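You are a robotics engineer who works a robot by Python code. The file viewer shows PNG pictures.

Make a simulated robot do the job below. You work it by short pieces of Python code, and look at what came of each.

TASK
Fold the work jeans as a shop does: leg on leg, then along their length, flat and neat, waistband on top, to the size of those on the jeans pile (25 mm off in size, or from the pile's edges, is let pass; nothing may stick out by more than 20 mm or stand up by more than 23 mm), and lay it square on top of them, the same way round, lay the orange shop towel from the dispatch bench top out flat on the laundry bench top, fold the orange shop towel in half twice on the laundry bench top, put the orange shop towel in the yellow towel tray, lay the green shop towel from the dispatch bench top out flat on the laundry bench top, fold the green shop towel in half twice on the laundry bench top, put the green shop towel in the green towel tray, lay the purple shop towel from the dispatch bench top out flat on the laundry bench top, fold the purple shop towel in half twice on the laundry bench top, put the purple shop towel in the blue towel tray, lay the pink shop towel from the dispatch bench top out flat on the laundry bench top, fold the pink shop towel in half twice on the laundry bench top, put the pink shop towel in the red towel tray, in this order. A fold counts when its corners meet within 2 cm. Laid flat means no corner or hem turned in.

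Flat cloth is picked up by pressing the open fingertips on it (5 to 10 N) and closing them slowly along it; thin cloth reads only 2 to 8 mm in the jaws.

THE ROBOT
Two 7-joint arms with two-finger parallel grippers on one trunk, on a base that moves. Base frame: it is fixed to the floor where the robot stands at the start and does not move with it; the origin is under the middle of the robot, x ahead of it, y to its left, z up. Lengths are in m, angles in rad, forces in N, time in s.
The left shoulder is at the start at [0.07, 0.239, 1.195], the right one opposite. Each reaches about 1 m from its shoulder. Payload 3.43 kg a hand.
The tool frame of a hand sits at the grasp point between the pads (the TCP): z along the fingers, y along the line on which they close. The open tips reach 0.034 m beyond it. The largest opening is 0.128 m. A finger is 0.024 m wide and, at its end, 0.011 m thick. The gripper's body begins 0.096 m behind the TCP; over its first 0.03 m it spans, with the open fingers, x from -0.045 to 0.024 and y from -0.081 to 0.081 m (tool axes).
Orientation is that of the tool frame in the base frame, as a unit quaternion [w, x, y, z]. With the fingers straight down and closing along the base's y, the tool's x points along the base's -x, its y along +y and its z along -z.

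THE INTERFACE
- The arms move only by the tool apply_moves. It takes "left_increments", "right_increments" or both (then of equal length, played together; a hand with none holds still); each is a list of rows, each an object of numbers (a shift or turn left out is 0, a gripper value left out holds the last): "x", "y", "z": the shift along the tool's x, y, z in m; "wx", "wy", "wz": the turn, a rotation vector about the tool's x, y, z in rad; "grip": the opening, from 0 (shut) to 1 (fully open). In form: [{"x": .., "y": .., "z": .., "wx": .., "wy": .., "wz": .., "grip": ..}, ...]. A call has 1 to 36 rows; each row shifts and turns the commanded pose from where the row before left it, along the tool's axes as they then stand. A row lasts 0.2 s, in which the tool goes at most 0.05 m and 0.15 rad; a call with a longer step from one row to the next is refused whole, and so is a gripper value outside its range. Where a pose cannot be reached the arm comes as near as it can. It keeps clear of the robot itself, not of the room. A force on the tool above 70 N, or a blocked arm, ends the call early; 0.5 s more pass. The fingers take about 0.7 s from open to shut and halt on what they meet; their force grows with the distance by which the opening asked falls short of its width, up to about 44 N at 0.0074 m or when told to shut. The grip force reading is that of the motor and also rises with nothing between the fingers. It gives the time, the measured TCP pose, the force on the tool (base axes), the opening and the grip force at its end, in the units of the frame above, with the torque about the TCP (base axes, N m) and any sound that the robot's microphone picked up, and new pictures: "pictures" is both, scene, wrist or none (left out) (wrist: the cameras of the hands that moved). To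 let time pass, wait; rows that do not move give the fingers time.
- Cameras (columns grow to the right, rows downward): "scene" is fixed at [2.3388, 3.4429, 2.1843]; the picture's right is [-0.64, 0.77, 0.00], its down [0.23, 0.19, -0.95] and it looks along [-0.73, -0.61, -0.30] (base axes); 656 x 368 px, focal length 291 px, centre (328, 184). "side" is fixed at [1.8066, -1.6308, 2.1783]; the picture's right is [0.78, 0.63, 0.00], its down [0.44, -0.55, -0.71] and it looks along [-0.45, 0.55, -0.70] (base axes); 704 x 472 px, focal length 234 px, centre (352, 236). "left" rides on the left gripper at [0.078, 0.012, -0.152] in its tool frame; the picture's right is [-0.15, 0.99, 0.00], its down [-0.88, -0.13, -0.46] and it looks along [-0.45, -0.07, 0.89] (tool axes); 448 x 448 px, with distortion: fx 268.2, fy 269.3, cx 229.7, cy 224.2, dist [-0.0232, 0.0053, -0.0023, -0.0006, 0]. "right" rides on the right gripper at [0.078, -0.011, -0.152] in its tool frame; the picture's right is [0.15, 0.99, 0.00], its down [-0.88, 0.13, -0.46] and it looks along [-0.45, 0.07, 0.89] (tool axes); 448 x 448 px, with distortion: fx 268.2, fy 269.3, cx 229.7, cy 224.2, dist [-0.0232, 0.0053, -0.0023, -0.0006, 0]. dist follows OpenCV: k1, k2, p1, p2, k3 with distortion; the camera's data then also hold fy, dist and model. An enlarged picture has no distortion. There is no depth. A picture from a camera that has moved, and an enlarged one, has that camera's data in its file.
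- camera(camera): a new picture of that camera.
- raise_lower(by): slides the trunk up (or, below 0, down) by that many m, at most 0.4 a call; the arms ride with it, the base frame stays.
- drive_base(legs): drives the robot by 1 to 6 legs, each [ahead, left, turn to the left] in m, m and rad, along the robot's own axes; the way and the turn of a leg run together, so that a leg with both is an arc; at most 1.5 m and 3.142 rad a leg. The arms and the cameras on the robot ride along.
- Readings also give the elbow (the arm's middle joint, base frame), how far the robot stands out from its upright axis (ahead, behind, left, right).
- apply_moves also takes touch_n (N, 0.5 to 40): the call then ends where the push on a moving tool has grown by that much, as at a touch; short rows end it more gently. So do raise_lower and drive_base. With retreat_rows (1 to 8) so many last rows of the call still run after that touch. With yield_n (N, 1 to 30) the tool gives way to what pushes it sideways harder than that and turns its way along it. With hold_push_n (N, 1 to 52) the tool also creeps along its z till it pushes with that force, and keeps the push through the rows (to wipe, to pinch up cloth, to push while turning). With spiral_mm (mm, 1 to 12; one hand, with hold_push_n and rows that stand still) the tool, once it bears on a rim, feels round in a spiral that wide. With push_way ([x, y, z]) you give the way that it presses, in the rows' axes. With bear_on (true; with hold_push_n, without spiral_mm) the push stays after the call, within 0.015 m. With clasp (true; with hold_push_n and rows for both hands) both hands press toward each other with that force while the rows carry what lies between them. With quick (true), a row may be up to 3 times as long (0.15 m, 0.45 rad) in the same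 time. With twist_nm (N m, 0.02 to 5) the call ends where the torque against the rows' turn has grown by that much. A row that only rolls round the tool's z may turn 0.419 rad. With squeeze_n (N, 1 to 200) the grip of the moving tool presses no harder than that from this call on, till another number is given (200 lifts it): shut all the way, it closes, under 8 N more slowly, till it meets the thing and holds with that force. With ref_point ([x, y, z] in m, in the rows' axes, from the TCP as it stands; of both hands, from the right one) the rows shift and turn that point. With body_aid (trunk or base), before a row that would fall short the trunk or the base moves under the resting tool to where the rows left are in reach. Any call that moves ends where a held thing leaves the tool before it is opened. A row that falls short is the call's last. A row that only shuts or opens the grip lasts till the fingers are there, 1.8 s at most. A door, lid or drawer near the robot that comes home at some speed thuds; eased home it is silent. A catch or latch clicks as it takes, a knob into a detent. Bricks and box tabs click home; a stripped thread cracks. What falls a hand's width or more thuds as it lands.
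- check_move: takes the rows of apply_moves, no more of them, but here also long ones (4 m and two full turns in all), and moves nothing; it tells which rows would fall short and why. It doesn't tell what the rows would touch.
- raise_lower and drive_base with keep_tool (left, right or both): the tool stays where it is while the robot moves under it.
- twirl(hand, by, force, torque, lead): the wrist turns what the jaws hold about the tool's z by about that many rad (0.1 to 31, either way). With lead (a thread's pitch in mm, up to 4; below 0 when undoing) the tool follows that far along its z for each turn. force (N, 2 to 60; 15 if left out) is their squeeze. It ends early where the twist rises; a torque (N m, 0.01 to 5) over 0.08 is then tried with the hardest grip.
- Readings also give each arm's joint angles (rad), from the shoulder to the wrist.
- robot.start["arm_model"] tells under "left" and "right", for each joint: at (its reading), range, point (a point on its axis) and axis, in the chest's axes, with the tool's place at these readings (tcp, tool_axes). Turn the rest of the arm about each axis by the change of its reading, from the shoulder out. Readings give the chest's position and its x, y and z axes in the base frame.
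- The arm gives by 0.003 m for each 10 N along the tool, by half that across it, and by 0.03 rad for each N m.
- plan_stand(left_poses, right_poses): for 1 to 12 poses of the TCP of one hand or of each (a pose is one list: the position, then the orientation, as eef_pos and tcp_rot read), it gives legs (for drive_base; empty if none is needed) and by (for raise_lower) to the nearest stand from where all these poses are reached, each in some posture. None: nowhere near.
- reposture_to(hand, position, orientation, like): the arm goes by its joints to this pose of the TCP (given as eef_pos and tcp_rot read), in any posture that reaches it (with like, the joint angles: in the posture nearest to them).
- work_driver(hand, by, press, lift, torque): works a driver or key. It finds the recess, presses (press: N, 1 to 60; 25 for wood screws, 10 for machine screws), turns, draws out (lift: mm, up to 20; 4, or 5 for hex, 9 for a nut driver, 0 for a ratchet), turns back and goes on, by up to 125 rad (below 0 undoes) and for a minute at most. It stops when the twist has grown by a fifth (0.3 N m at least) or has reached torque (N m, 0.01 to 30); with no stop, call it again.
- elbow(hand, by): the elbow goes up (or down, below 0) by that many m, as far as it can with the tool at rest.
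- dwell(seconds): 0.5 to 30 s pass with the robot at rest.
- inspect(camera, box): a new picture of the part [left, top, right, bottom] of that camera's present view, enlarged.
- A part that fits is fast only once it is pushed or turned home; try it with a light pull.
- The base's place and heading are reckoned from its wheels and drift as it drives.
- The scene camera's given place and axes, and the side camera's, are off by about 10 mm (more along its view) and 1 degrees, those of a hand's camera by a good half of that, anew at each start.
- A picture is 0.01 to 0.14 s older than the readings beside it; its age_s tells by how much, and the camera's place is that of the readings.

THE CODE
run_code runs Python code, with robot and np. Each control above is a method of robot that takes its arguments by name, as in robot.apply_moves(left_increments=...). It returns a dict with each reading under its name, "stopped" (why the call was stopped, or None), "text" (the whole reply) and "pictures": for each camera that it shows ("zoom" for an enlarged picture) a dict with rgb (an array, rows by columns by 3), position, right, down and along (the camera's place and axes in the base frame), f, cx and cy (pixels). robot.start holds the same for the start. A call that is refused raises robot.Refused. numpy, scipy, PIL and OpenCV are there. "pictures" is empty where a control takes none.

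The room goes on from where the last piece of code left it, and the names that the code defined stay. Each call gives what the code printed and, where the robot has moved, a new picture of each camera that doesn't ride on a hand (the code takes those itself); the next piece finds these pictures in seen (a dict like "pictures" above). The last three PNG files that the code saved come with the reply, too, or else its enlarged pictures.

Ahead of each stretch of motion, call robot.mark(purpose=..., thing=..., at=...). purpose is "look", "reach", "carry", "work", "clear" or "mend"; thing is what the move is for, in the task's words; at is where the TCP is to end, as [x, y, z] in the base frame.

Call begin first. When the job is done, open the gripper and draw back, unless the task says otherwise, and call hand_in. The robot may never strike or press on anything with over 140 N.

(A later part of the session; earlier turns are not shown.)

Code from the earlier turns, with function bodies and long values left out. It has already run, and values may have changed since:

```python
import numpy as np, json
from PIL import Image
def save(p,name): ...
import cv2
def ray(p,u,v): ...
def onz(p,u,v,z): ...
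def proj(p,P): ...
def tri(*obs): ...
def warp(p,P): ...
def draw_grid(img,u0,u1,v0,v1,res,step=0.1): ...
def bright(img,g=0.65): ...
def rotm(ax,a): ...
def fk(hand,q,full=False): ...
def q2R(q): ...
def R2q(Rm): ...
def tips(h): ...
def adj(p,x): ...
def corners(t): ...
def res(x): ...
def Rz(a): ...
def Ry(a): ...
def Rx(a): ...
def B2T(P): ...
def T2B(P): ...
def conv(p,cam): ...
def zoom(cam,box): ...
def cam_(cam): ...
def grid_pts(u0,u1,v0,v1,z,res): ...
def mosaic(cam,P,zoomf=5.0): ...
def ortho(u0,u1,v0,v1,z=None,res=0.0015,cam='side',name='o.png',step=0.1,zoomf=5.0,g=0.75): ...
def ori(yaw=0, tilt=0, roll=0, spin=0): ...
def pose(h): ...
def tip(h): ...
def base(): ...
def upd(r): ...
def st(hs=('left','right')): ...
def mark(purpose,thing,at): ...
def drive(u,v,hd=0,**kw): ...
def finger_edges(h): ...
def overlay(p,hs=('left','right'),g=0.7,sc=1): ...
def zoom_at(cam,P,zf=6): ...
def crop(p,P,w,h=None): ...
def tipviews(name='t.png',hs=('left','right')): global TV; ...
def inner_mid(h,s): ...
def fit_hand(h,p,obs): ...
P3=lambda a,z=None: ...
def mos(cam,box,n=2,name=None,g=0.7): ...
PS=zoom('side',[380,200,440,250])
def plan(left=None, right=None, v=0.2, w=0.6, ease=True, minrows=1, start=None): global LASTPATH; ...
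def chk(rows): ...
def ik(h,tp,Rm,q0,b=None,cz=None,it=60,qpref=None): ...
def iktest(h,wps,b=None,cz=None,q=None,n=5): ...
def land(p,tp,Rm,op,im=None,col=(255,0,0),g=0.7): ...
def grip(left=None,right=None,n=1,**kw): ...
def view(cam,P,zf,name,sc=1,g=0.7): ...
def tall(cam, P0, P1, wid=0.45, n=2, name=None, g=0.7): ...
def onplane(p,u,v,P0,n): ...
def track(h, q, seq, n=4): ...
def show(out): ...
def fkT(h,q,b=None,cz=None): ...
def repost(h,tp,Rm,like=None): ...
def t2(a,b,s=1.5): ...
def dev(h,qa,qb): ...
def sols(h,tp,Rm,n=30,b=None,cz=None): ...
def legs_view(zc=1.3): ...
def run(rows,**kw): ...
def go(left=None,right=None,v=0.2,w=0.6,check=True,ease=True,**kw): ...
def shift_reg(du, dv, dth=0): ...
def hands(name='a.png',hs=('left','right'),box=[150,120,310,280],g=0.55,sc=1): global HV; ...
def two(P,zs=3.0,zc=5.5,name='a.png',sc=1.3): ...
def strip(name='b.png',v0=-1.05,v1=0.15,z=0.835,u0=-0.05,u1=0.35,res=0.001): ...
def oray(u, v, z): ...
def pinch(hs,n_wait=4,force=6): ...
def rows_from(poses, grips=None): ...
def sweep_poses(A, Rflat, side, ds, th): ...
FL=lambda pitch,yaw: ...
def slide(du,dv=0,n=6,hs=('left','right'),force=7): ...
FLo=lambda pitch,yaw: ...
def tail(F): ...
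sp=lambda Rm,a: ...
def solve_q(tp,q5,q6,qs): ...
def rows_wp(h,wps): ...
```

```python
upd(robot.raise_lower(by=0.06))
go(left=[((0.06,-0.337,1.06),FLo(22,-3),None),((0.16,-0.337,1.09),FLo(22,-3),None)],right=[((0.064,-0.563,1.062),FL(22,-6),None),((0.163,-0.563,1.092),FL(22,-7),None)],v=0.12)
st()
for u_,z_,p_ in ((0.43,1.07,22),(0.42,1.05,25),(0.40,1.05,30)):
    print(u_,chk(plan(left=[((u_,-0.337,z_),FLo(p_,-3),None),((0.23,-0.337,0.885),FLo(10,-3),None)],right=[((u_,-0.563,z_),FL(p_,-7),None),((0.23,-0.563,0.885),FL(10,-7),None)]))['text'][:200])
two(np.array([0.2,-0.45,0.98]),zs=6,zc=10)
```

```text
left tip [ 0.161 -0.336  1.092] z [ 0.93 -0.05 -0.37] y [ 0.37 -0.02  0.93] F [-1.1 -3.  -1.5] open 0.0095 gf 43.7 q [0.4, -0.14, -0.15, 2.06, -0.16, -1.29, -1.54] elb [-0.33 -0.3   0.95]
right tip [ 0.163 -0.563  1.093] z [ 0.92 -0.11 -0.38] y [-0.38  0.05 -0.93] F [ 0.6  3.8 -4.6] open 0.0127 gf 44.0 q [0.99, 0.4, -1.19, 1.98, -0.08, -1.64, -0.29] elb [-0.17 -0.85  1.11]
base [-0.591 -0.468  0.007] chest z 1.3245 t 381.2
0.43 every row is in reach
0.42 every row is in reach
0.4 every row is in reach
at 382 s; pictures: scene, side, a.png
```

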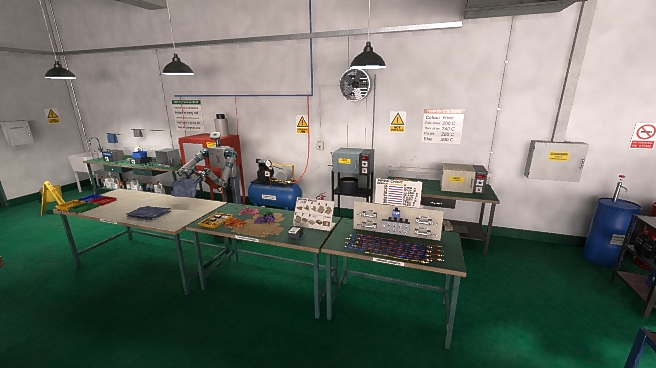

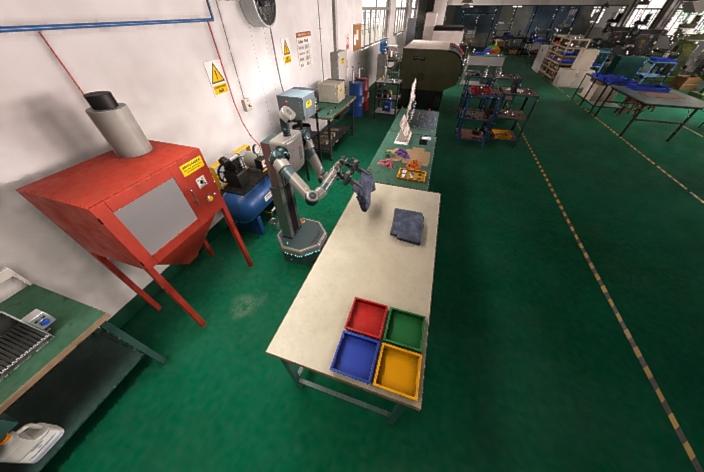

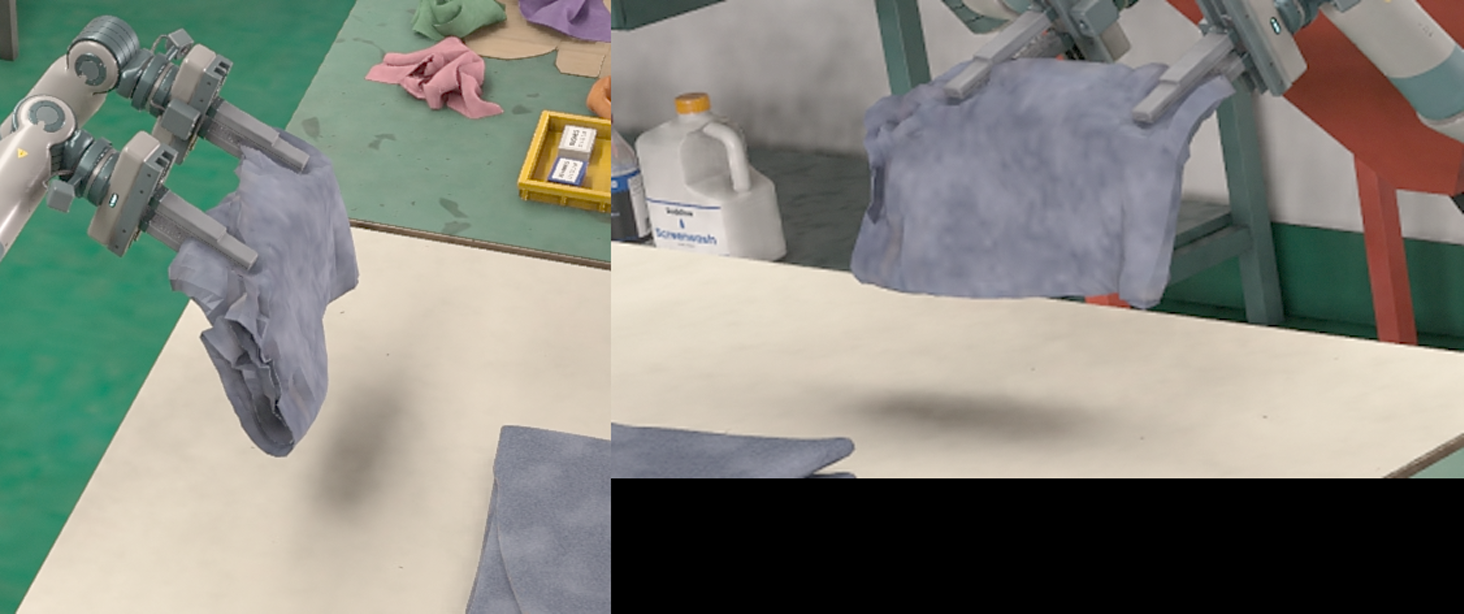

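```python
r=drive(-0.295,-0.618,0); print(r['stopped']); st()
def two2(P,zs=6,zc=10,name='a.png',g=0.55):
    global PS,PC
    PS=zoom_at('side',P,zs); PC=zoom_at('scene',P,zc); pad=np.zeros((472,656,3),np.uint8); pad[:368]=bright(PC['rgb'],g)
    Image.fromarray(np.hstack([bright(PS['rgb'],g),pad])).save(name)
def t2(a,b):
    X,e=tri((PS,a[0],a[1]),(PC,b[0]-704,b[1])); print(np.round(X,3),e); return X
two2(np.array([0.52,-0.62,0.96]),zs=7,zc=11)
tipviews('t.png')
```

```text
None
left tip [ 0.463 -0.481  1.089] z [ 0.93 -0.04 -0.37] y [ 0.37 -0.02  0.93] F [-1.2 -3.5 -1.8] open 0.0098 gf 43.6 q [0.4, -0.14, -0.15, 2.06, -0.16, -1.28, -1.54] elb [-0.02 -0.44  0.95]
right tip [ 0.466 -0.708  1.092] z [ 0.92 -0.11 -0.38] y [-0.38  0.05 -0.93] F [ 1.5  2.4 -5.4] open 0.0126 gf 44.0 q [0.99, 0.4, -1.19, 1.98, -0.08, -1.64, -0.29] elb [ 0.13 -1.    1.11]
base [-0.289 -0.618  0.008] chest z 1.3244 t 385.8
at 387 s; pictures: scene, side, a.png, t.png
```

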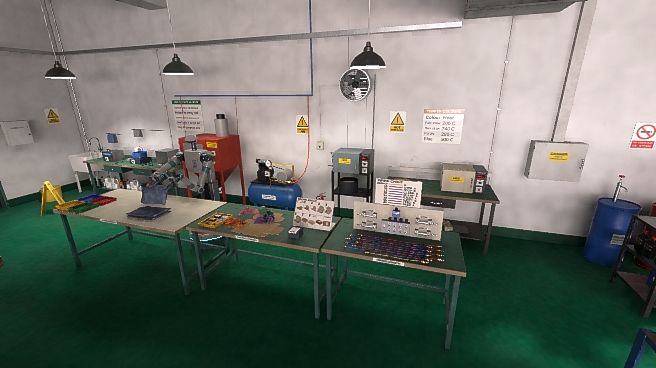

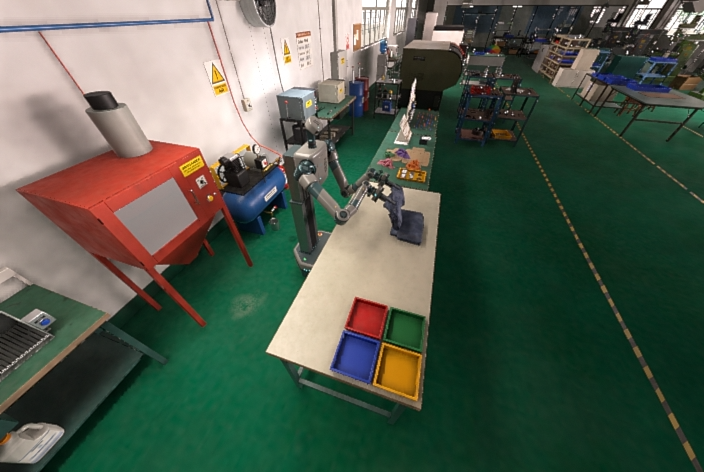

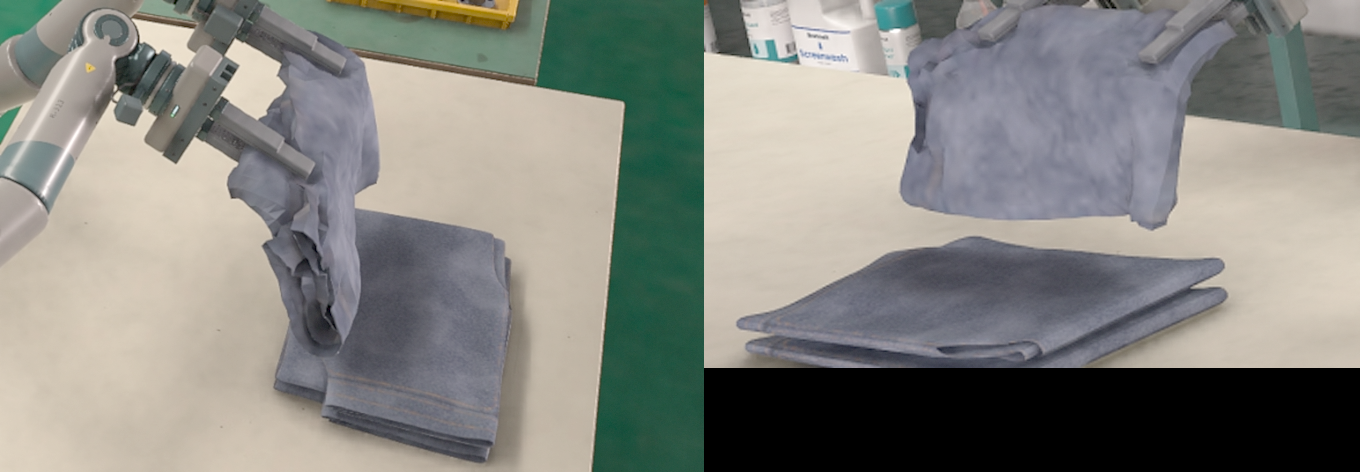

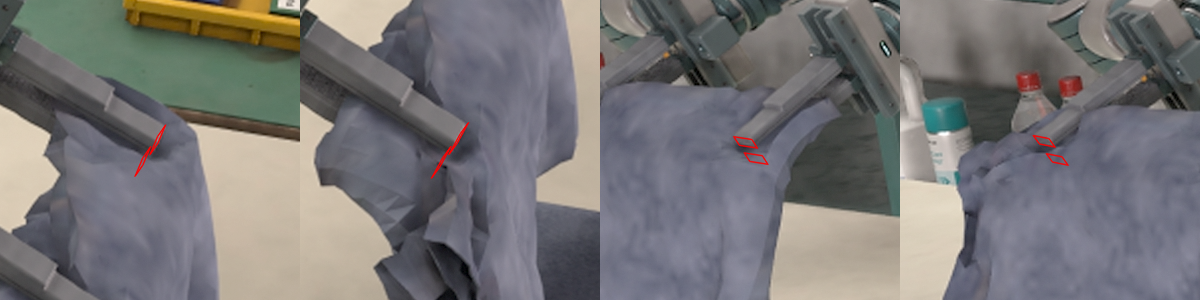

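```python
t2((333,355),(905,201)); t2((378,180),(1155,228))
print('pile'); t2((497,418),(738,322)); t2((493,235),(1041,350)); t2((358,208),(1222,262))
```

```text
[ 0.534 -0.799  0.925] [0.0003, 0.0003]
[ 0.529 -0.453  0.929] [0.0049, 0.0049]
pile
[ 0.734 -0.795  0.871] [0.0087, 0.0087]
[ 0.69  -0.442  0.863] [0.0013, 0.0013]
[ 0.498 -0.423  0.87 ] [0.02, 0.02]
at 387 s; pictures: none, as the robot has not moved
```

```python
def both(u,z,p,du=0.003,dz=0.002,vl=-0.486,vr=-0.712): return ((u,vl,z),FLo(p,-3),None),((u+du,vr,z+dz),FL(p,-7),None)
W=[both(0.60,1.075,22),both(0.69,1.05,24)]
go(left=[w[0] for w in W],right=[w[1] for w in W],v=0.16)
W=[both(0.672,1.02,25),both(0.625,0.985,24),both(0.58,0.94,19),both(0.555,0.905,13),both(0.545,0.893,11)]
go(left=[w[0] for w in W],right=[w[1] for w in W],v=0.1)
st()
two2(np.array([0.58,-0.62,0.88]),zs=8,zc=11)
ortho(0.35,0.85,-0.92,-0.35,z=0.885,res=0.0007,name='o.png',step=0.05)
```

```text
left tip [ 0.547 -0.486  0.896] z [ 0.98 -0.05 -0.19] y [ 0.19 -0.01  0.98] F [ 0.6 -2.2  0. ] open 0.0098 gf 43.7 q [0.32, -0.12, -0.09, 1.4, -0.24, -0.35, -1.42] elb [-0.06 -0.43  0.93]
right tip [ 0.55  -0.712  0.895] z [ 0.98 -0.11 -0.19] y [-0.19  0.02 -0.98] F [3.3 2.3 1.5] open 0.0129 gf 44.2 q [0.77, 0.28, -1.28, 1.31, -0.62, -1.08, 0.1] elb [ 0.08 -0.94  1.03]
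base [-0.289 -0.618  0.008] chest z 1.3237 t 393.1
at 393 s; pictures: scene, side, a.png, o.png
```

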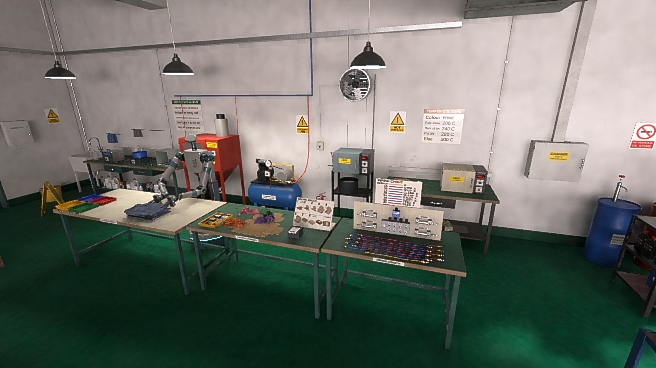

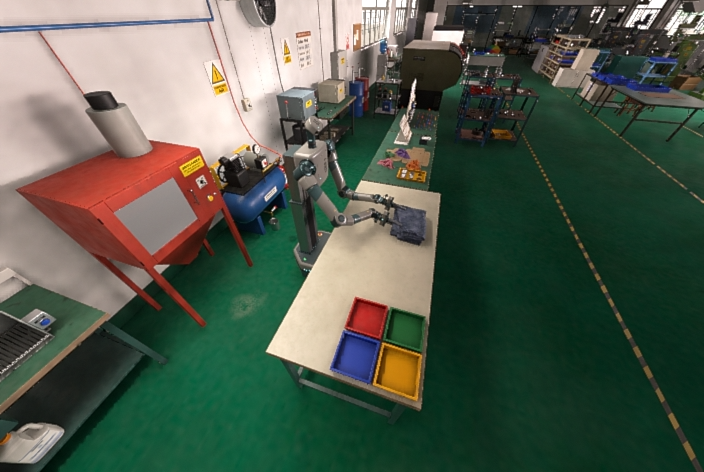

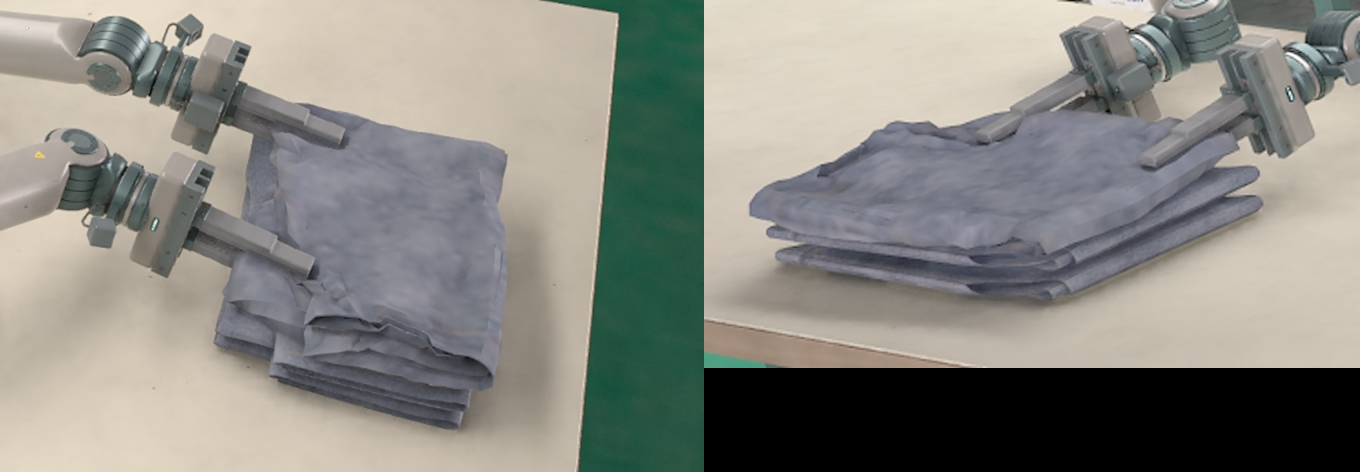

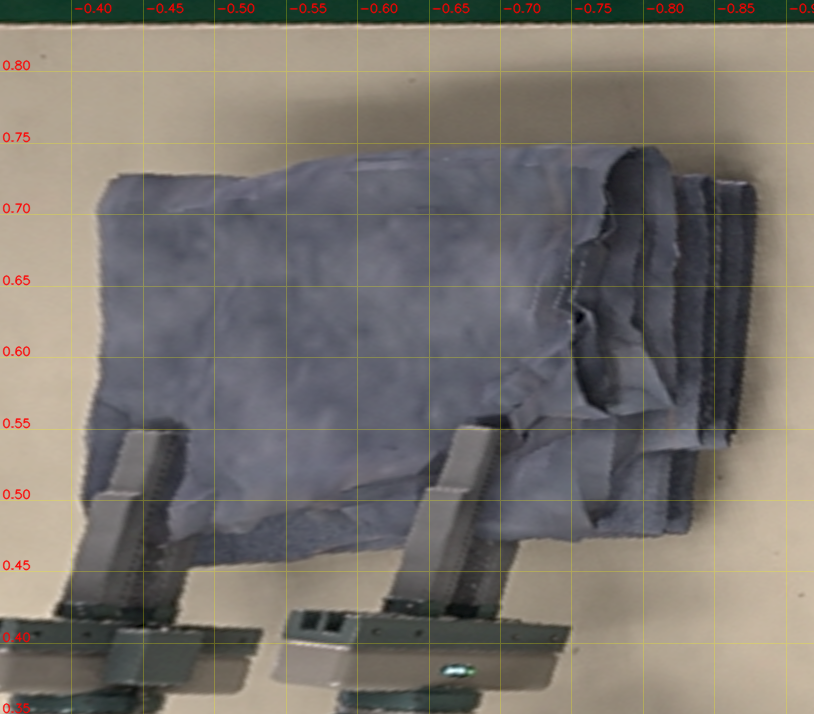

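```python
def two3(P,zs=14,zc=18,name='a.png',g=0.5,sc=1.0):
    two2(P,zs,zc,name,g)
two3(np.array([0.69,-0.46,0.875]),name='a.png'); A1=(PS,PC)
two3(np.array([0.68,-0.79,0.875]),name='b.png'); A2=(PS,PC)
hands('h.png',box=[0,0,448,448],g=0.5,sc=1.6)
```

```text
at 393 s; pictures: a.png, b.png, h.png
```

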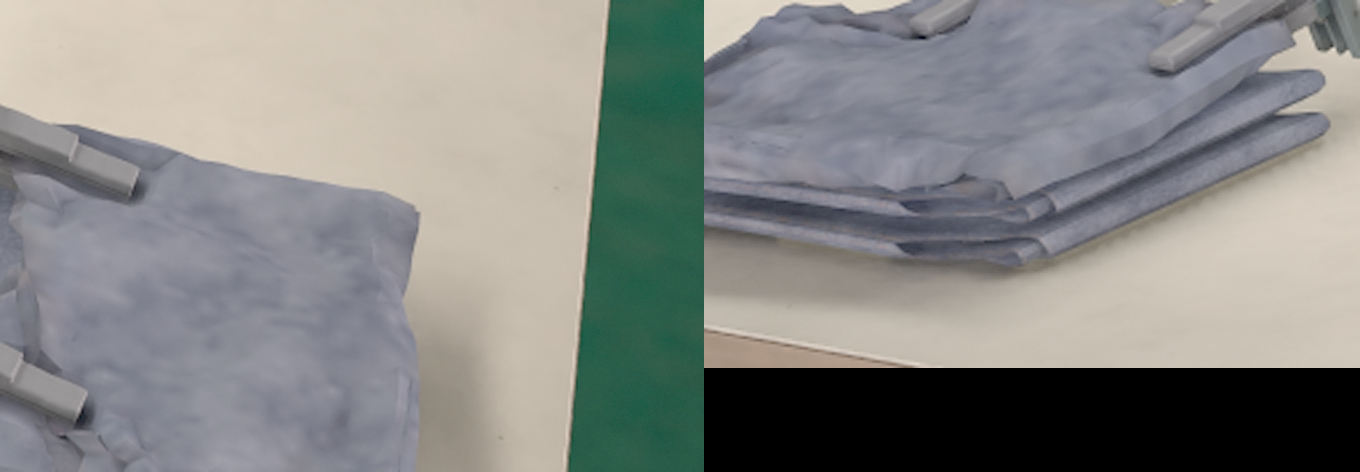

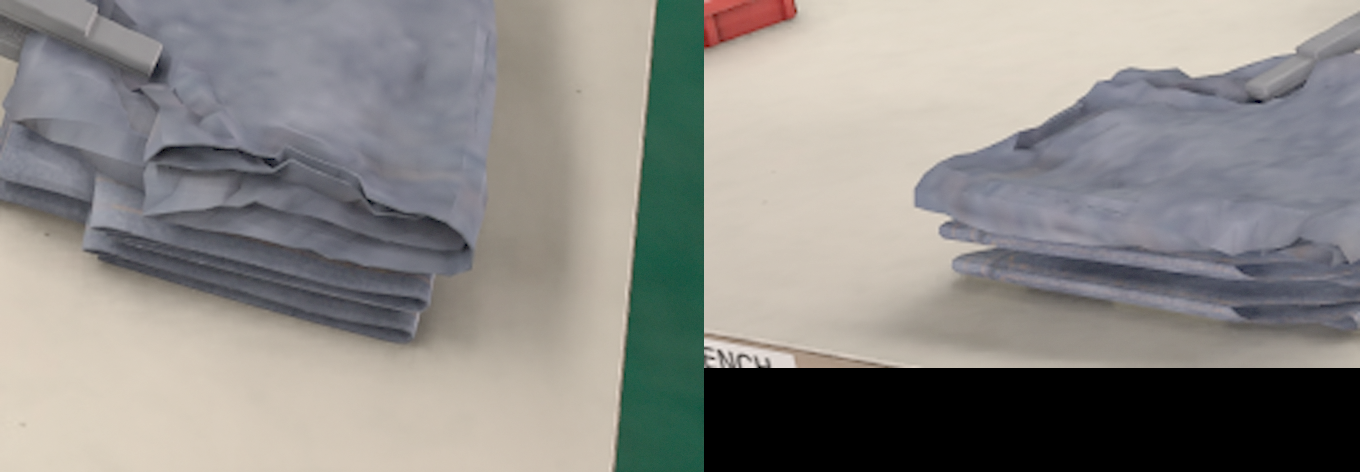

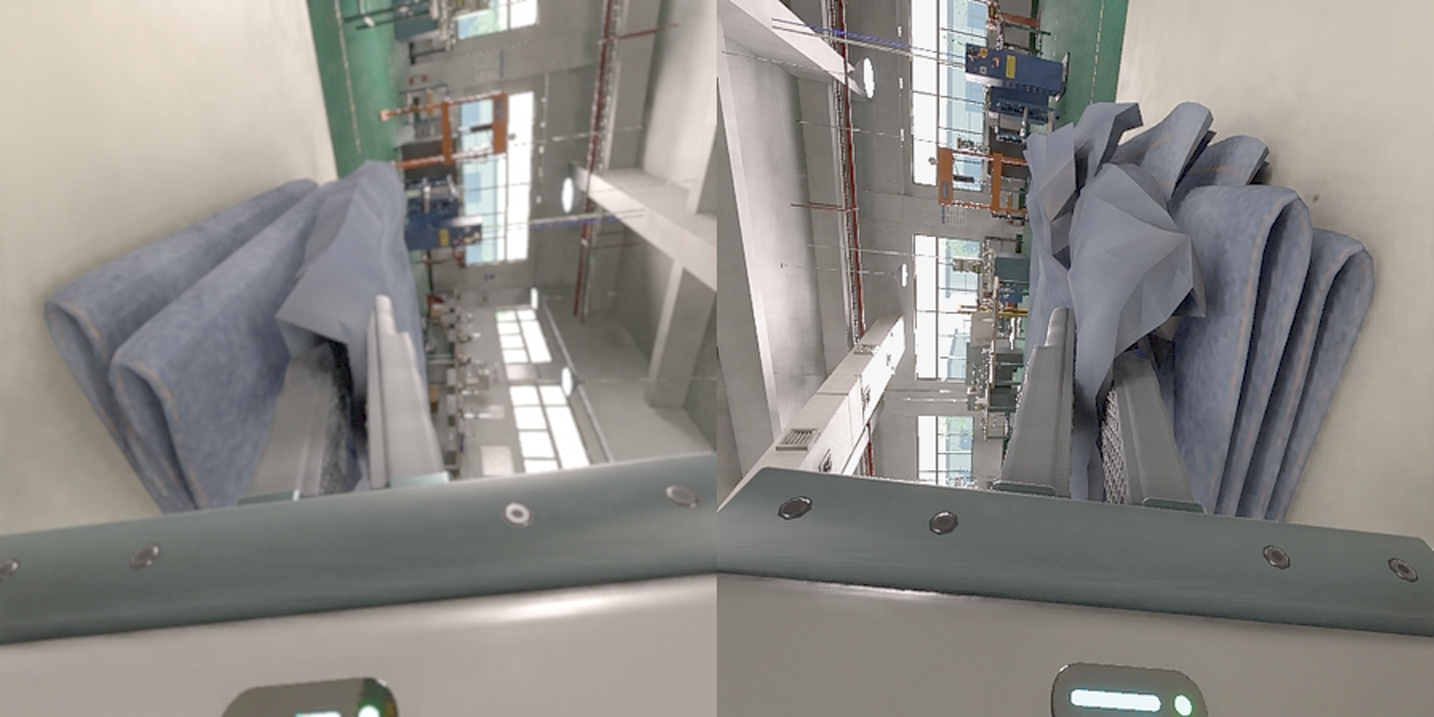

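```python
PS,PC=A1; print('packet far-left'); t2((419,212),(1015,198)); t2((385,193),(1043,163))
PS,PC=A2; print('packet waist far'); t2((472,268),(917,205)); print('pile waist far'); t2((430,290),(940,230)); t2((416,328),(953,265))
L=HV['left']; Rr=HV['right']
print('pile near-left', tri((L,115/1.6,365/1.6),(A1[1],1322-704,80)))
print('packet near-left', tri((L,275/1.6,320/1.6),(A1[1],1295-704,42)))
print('pile waist near', tri((Rr,(1210-717)/1.6,112/1.6),(A2[0],88,225)))
print('packet waist near', tri((Rr,(1138-717)/1.6,105/1.6),(A2[0],144,214)))
print('packet waist near top', tri((Rr,(1075-717)/1.6,125/1.6),(A2[0],147,160)))
print('packet fold near', tri((Rr,(1190-717)/1.6,237/1.6),(A2[0],12,120)))
```

```text
packet far-left
[ 0.727 -0.431  0.885] [0.0009, 0.0009]
[ 0.701 -0.434  0.898] [0.003, 0.003]
packet waist far
[ 0.747 -0.809  0.887] [0.0003, 0.0003]
pile waist far
[ 0.731 -0.811  0.862] [0.0027, 0.0027]
[ 0.729 -0.813  0.833] [0.0015, 0.0015]
pile near-left (array([ 0.4553785 , -0.44726217,  0.86208416]), [0.0004, 0.0004])
packet near-left (array([ 0.47319114, -0.44571987,  0.89971197]), [0.0005, 0.0005])
pile waist near (array([ 0.53539613, -0.81205824,  0.85991326]), [0.0008, 0.0008])
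packet waist near (array([ 0.56535462, -0.81572592,  0.88101763]), [0.0006, 0.0006])
packet waist near top (array([ 0.56048854, -0.80236514,  0.90969872]), [0.0002, 0.0002])
packet fold near (array([ 0.47846002, -0.7661932 ,  0.88592927]), [0.0002, 0.0002])
at 393 s; pictures: none, as the robot has not moved
```

```python
go(left=[((0.529,-0.491,0.886),FLo(11,-3),None)],right=[((0.538,-0.717,0.887),FL(11,-7),None)],v=0.05)
st()
mark('clear','work jeans',(0.40,-0.485,0.90))
go(left=[((0.531,-0.491,0.899),FLo(12,-3),0.036),((0.48,-0.488,0.90),FLo(14,-3),0.04),((0.40,-0.484,0.90),FLo(16,-3),0.04)],v=[0.05,0.14,0.18])
st(['left'])
two2(np.array([0.58,-0.62,0.88]),zs=8,zc=11)
ortho(0.35,0.85,-0.92,-0.35,z=0.885,res=0.0007,name='o.png',step=0.05)
hands('h.png',box=[0,0,448,448],g=0.5,sc=1.6)
```

```text
left tip [ 0.531 -0.49   0.889] z [ 0.98 -0.04 -0.18] y [ 0.17 -0.01  0.98] F [5.3 0.7 5.7] open 0.0097 gf 43.9 q [0.28, -0.15, -0.08, 1.42, -0.28, -0.31, -1.42] elb [-0.08 -0.44  0.93]
right tip [ 0.539 -0.715  0.892] z [ 0.98 -0.11 -0.18] y [-0.18  0.03 -0.98] F [6.8 4.4 7.6] open 0.0127 gf 44.5 q [0.74, 0.3, -1.28, 1.34, -0.65, -1.1, 0.11] elb [ 0.07 -0.95  1.02]
base [-0.289 -0.618  0.01 ] chest z 1.3239 t 394.3
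left tip [ 0.397 -0.486  0.9  ] z [ 0.96 -0.05 -0.29] y [ 0.28 -0.02  0.96] F [-0.2  0.4 -0.5] open 0.0398 gf 0.2 q [-0.0, -0.09, -0.18, 1.89, -0.24, -0.62, -1.43] elb [-0.19 -0.42  0.9 ]
base [-0.289 -0.618  0.008] chest z 1.3252 t 396.4
at 396 s; pictures: scene, side, a.png, o.png, h.png
```

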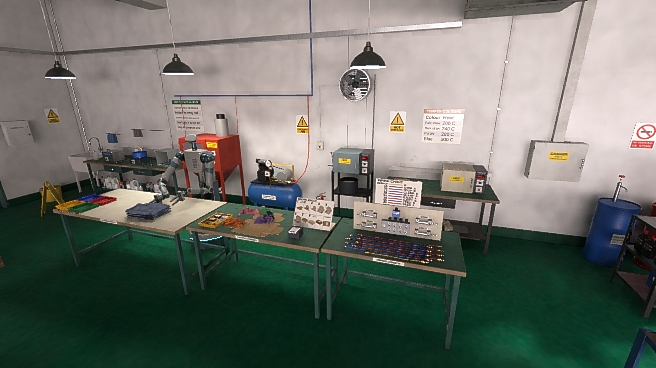

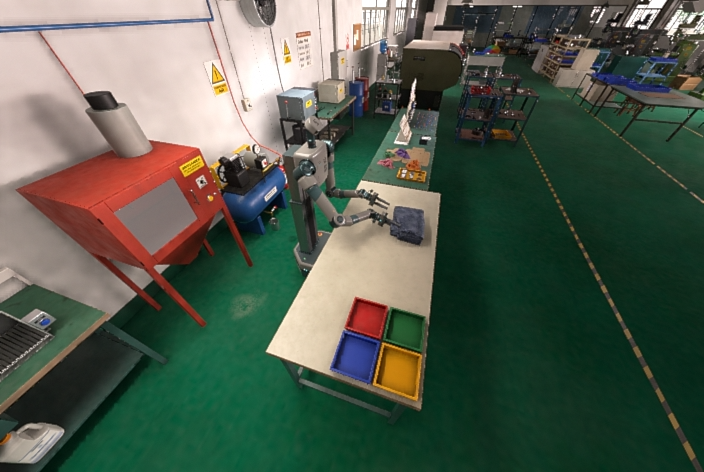

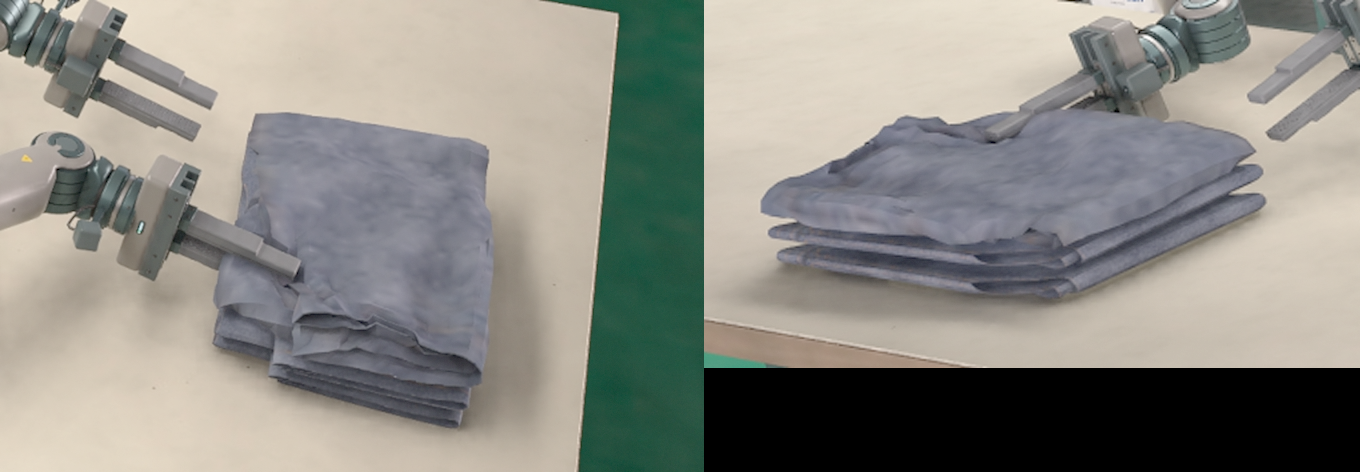

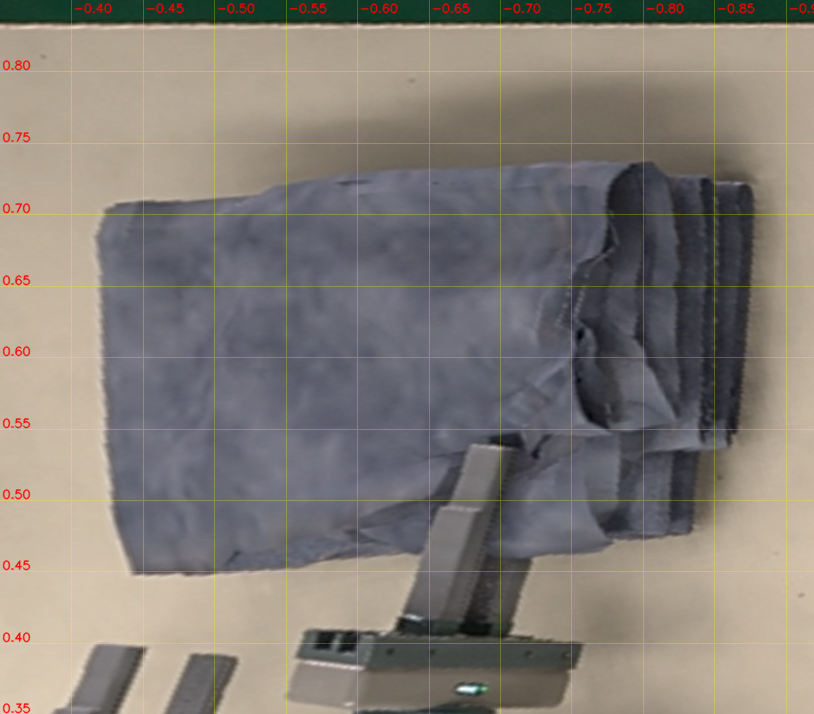

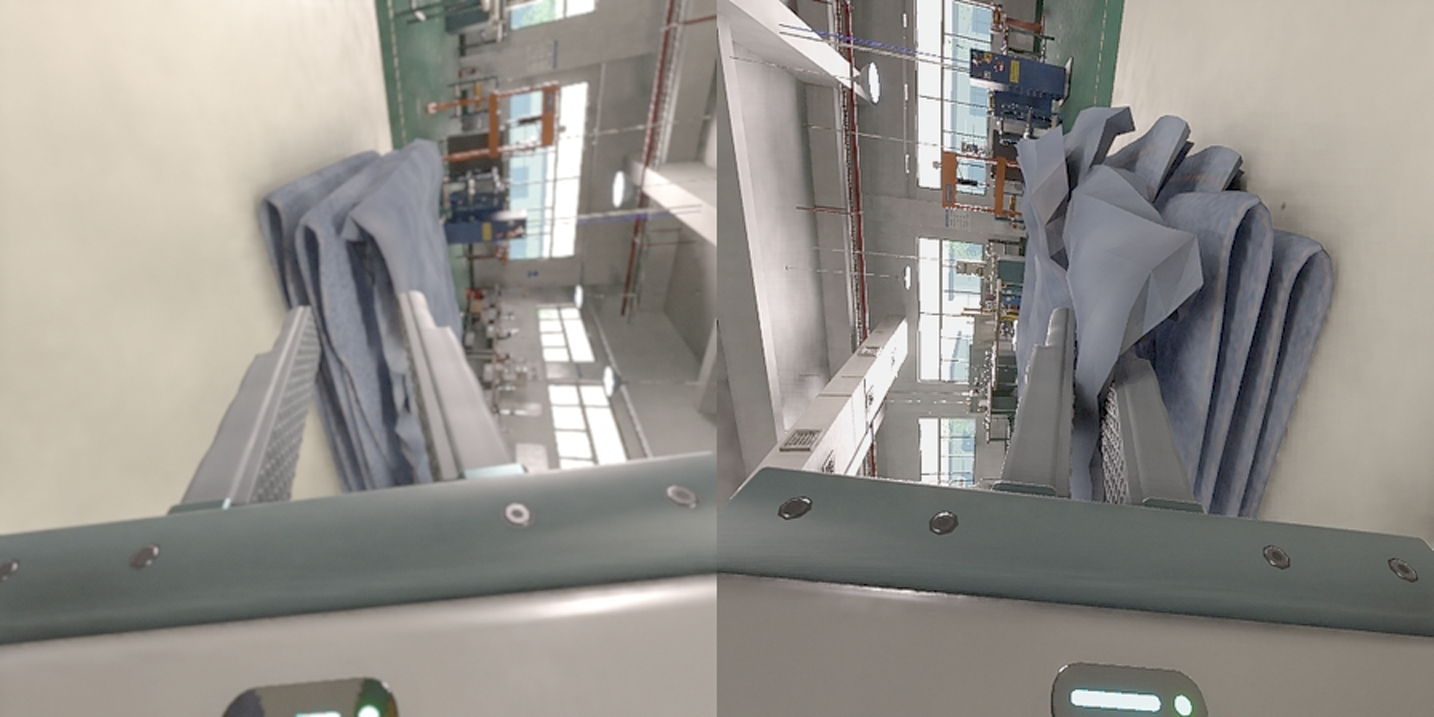

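```python
mark('clear','work jeans',(0.40,-0.70,0.91))
go(right=[((0.54,-0.717,0.899),FL(12,-7),None),((0.542,-0.717,0.912),FL(13,-7),0.038),((0.49,-0.711,0.911),FL(15,-7),0.042),((0.40,-0.70,0.908),FL(17,-7),0.042)],v=[0.04,0.05,0.14,0.18])
st(['right'])
two2(np.array([0.58,-0.62,0.88]),zs=8,zc=11)
ortho(0.35,0.85,-0.92,-0.35,z=0.89,res=0.0007,name='o.png',step=0.05)
hands('h.png',box=[60,30,330,300],g=0.5,sc=1.6)
```

```text
right tip [ 0.398 -0.704  0.903] z [ 0.94 -0.12 -0.3 ] y [-0.3   0.03 -0.95] F [ 0.5 -0.3 -0.5] open 0.042 gf 0.0 q [0.62, 0.39, -1.3, 1.82, -0.56, -1.44, -0.09] elb [ 0.03 -0.99  0.99]
base [-0.289 -0.618  0.008] chest z 1.3241 t 398.8
at 399 s; pictures: scene, side, a.png, o.png, h.png
```

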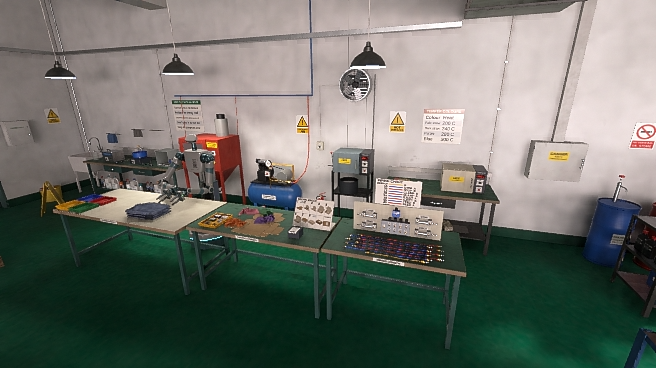

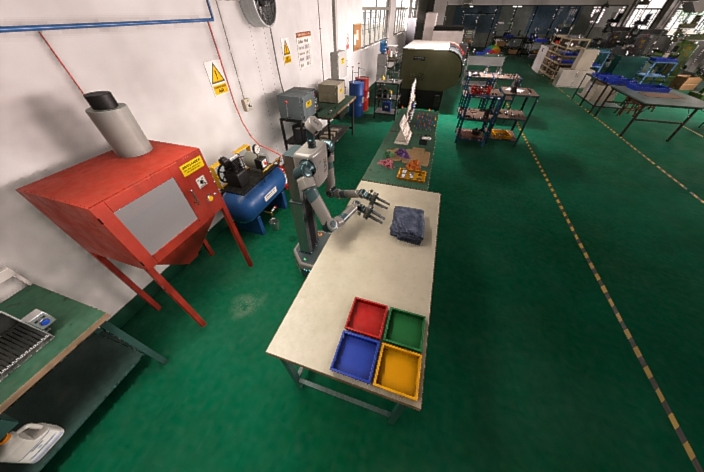

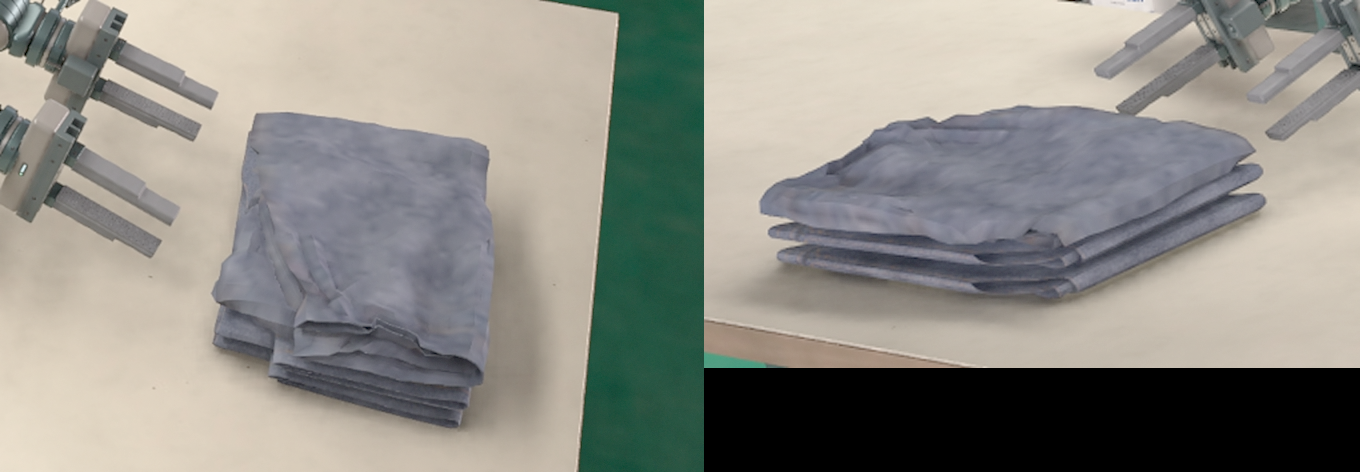

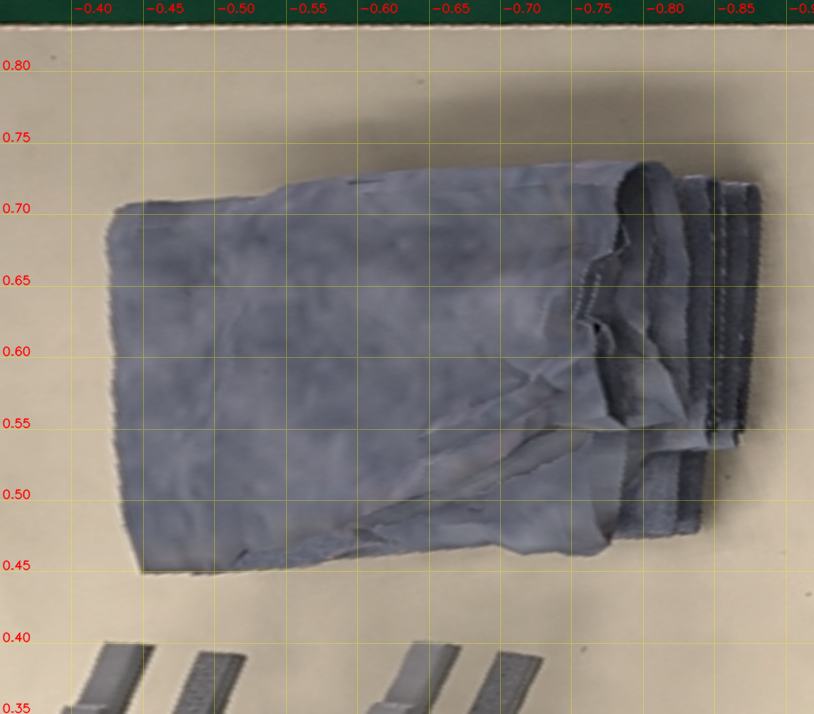

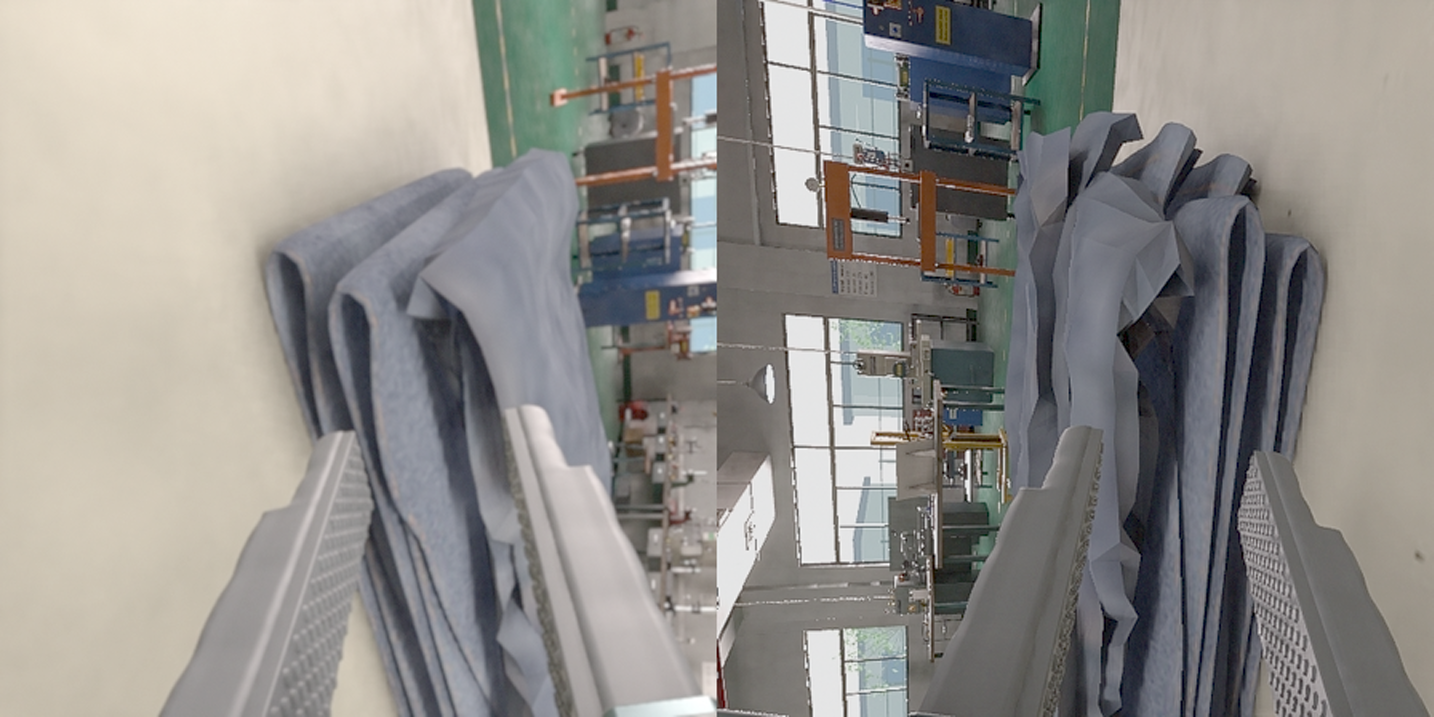

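```python
two2(np.array([0.62,-0.76,0.90]),zs=18,zc=22,g=0.5)
im=cv2.resize(np.array(Image.open('a.png')),None,fx=1.3,fy=1.3,interpolation=cv2.INTER_CUBIC); Image.fromarray(im).save('a.png')
pr=zoom('right',[170,60,290,180]); Image.fromarray(cv2.resize(bright(pr['rgb'],0.5),None,fx=2,fy=2,interpolation=cv2.INTER_CUBIC)).save('h.png')
print(pr['position'],HV['left']['position'])
```

```text
[ 0.2144212  -0.75748426  0.97417822] [ 0.23527462 -0.40557065  0.96744073]
at 399 s; pictures: a.png, h.png
```

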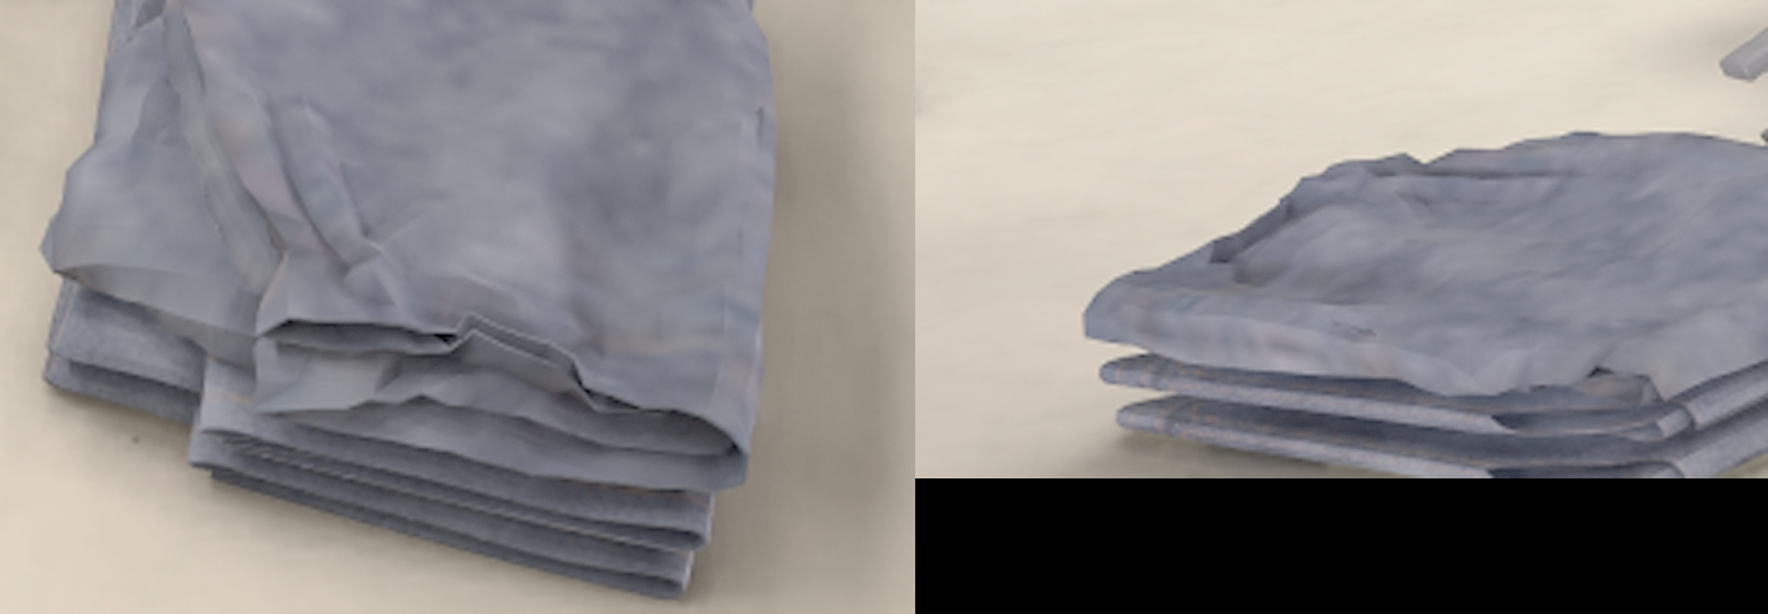

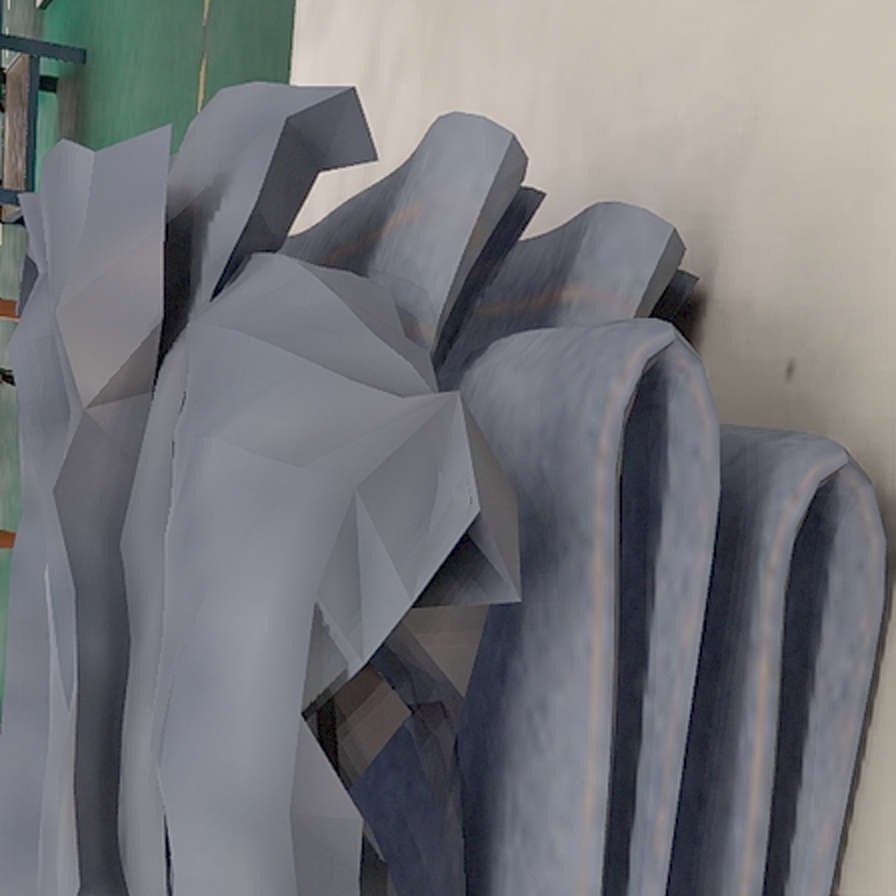

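```python
def T(a,b,s=1.3): return t2((a[0]/s,a[1]/s),(b[0]/s,b[1]/s))
T((470,314),(1300,178)); T((570,350),(1210,240)); T((740,435),(1092,295)); T((745,485),(1087,333)); T((290,322),(1408,155))
print(tri((PS,470/1.3,314/1.3),(pr,10,97)))
print(tri((PS,290/1.3,322/1.3),(pr,32,70)))
print(tri((PS,256/1.3,335/1.3),(pr,86,62)))
print(tri((PS,256/1.3,410/1.3),(pr,178,44)))
print(tri((PS,283/1.3,250/1.3),(pr,43,204)))
print(tri((PS,42/1.3,248/1.3),(pr,152,356)))
# dense stereo between the side camera and the right hand camera is poor; use silhouettes of the hand cameras
for h in ('left','right'):
    p=HV[h]
    print(h,np.round(p['position'],3))
```

```text
[ 0.621 -0.791  0.93 ] [0.0063, 0.0063]
[ 0.667 -0.793  0.917] [0.0029, 0.0029]
[ 0.731 -0.806  0.907] [0.0, 0.0]
[ 0.737 -0.809  0.886] [0.0007, 0.0007]
[ 0.554 -0.797  0.916] [0.0091, 0.0091]
(array([ 0.62484436, -0.8000387 ,  0.92612462]), [0.0056, 0.0056])
(array([ 0.56235253, -0.80726199,  0.92133135]), [0.0029, 0.0029])
(array([ 0.55036556, -0.8085885 ,  0.90902084]), [0.0003, 0.0003])
(array([ 0.55597357, -0.81881927,  0.87972722]), [0.0002, 0.0002])
(array([ 0.5527538 , -0.76772349,  0.91877371]), [0.001, 0.001])
(array([ 0.46222819, -0.74317626,  0.89261005]), [0.0162, 0.0162])
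left [ 0.235 -0.406  0.967]
right [ 0.214 -0.757  0.974]
at 399 s; pictures: none, as the robot has not moved
```

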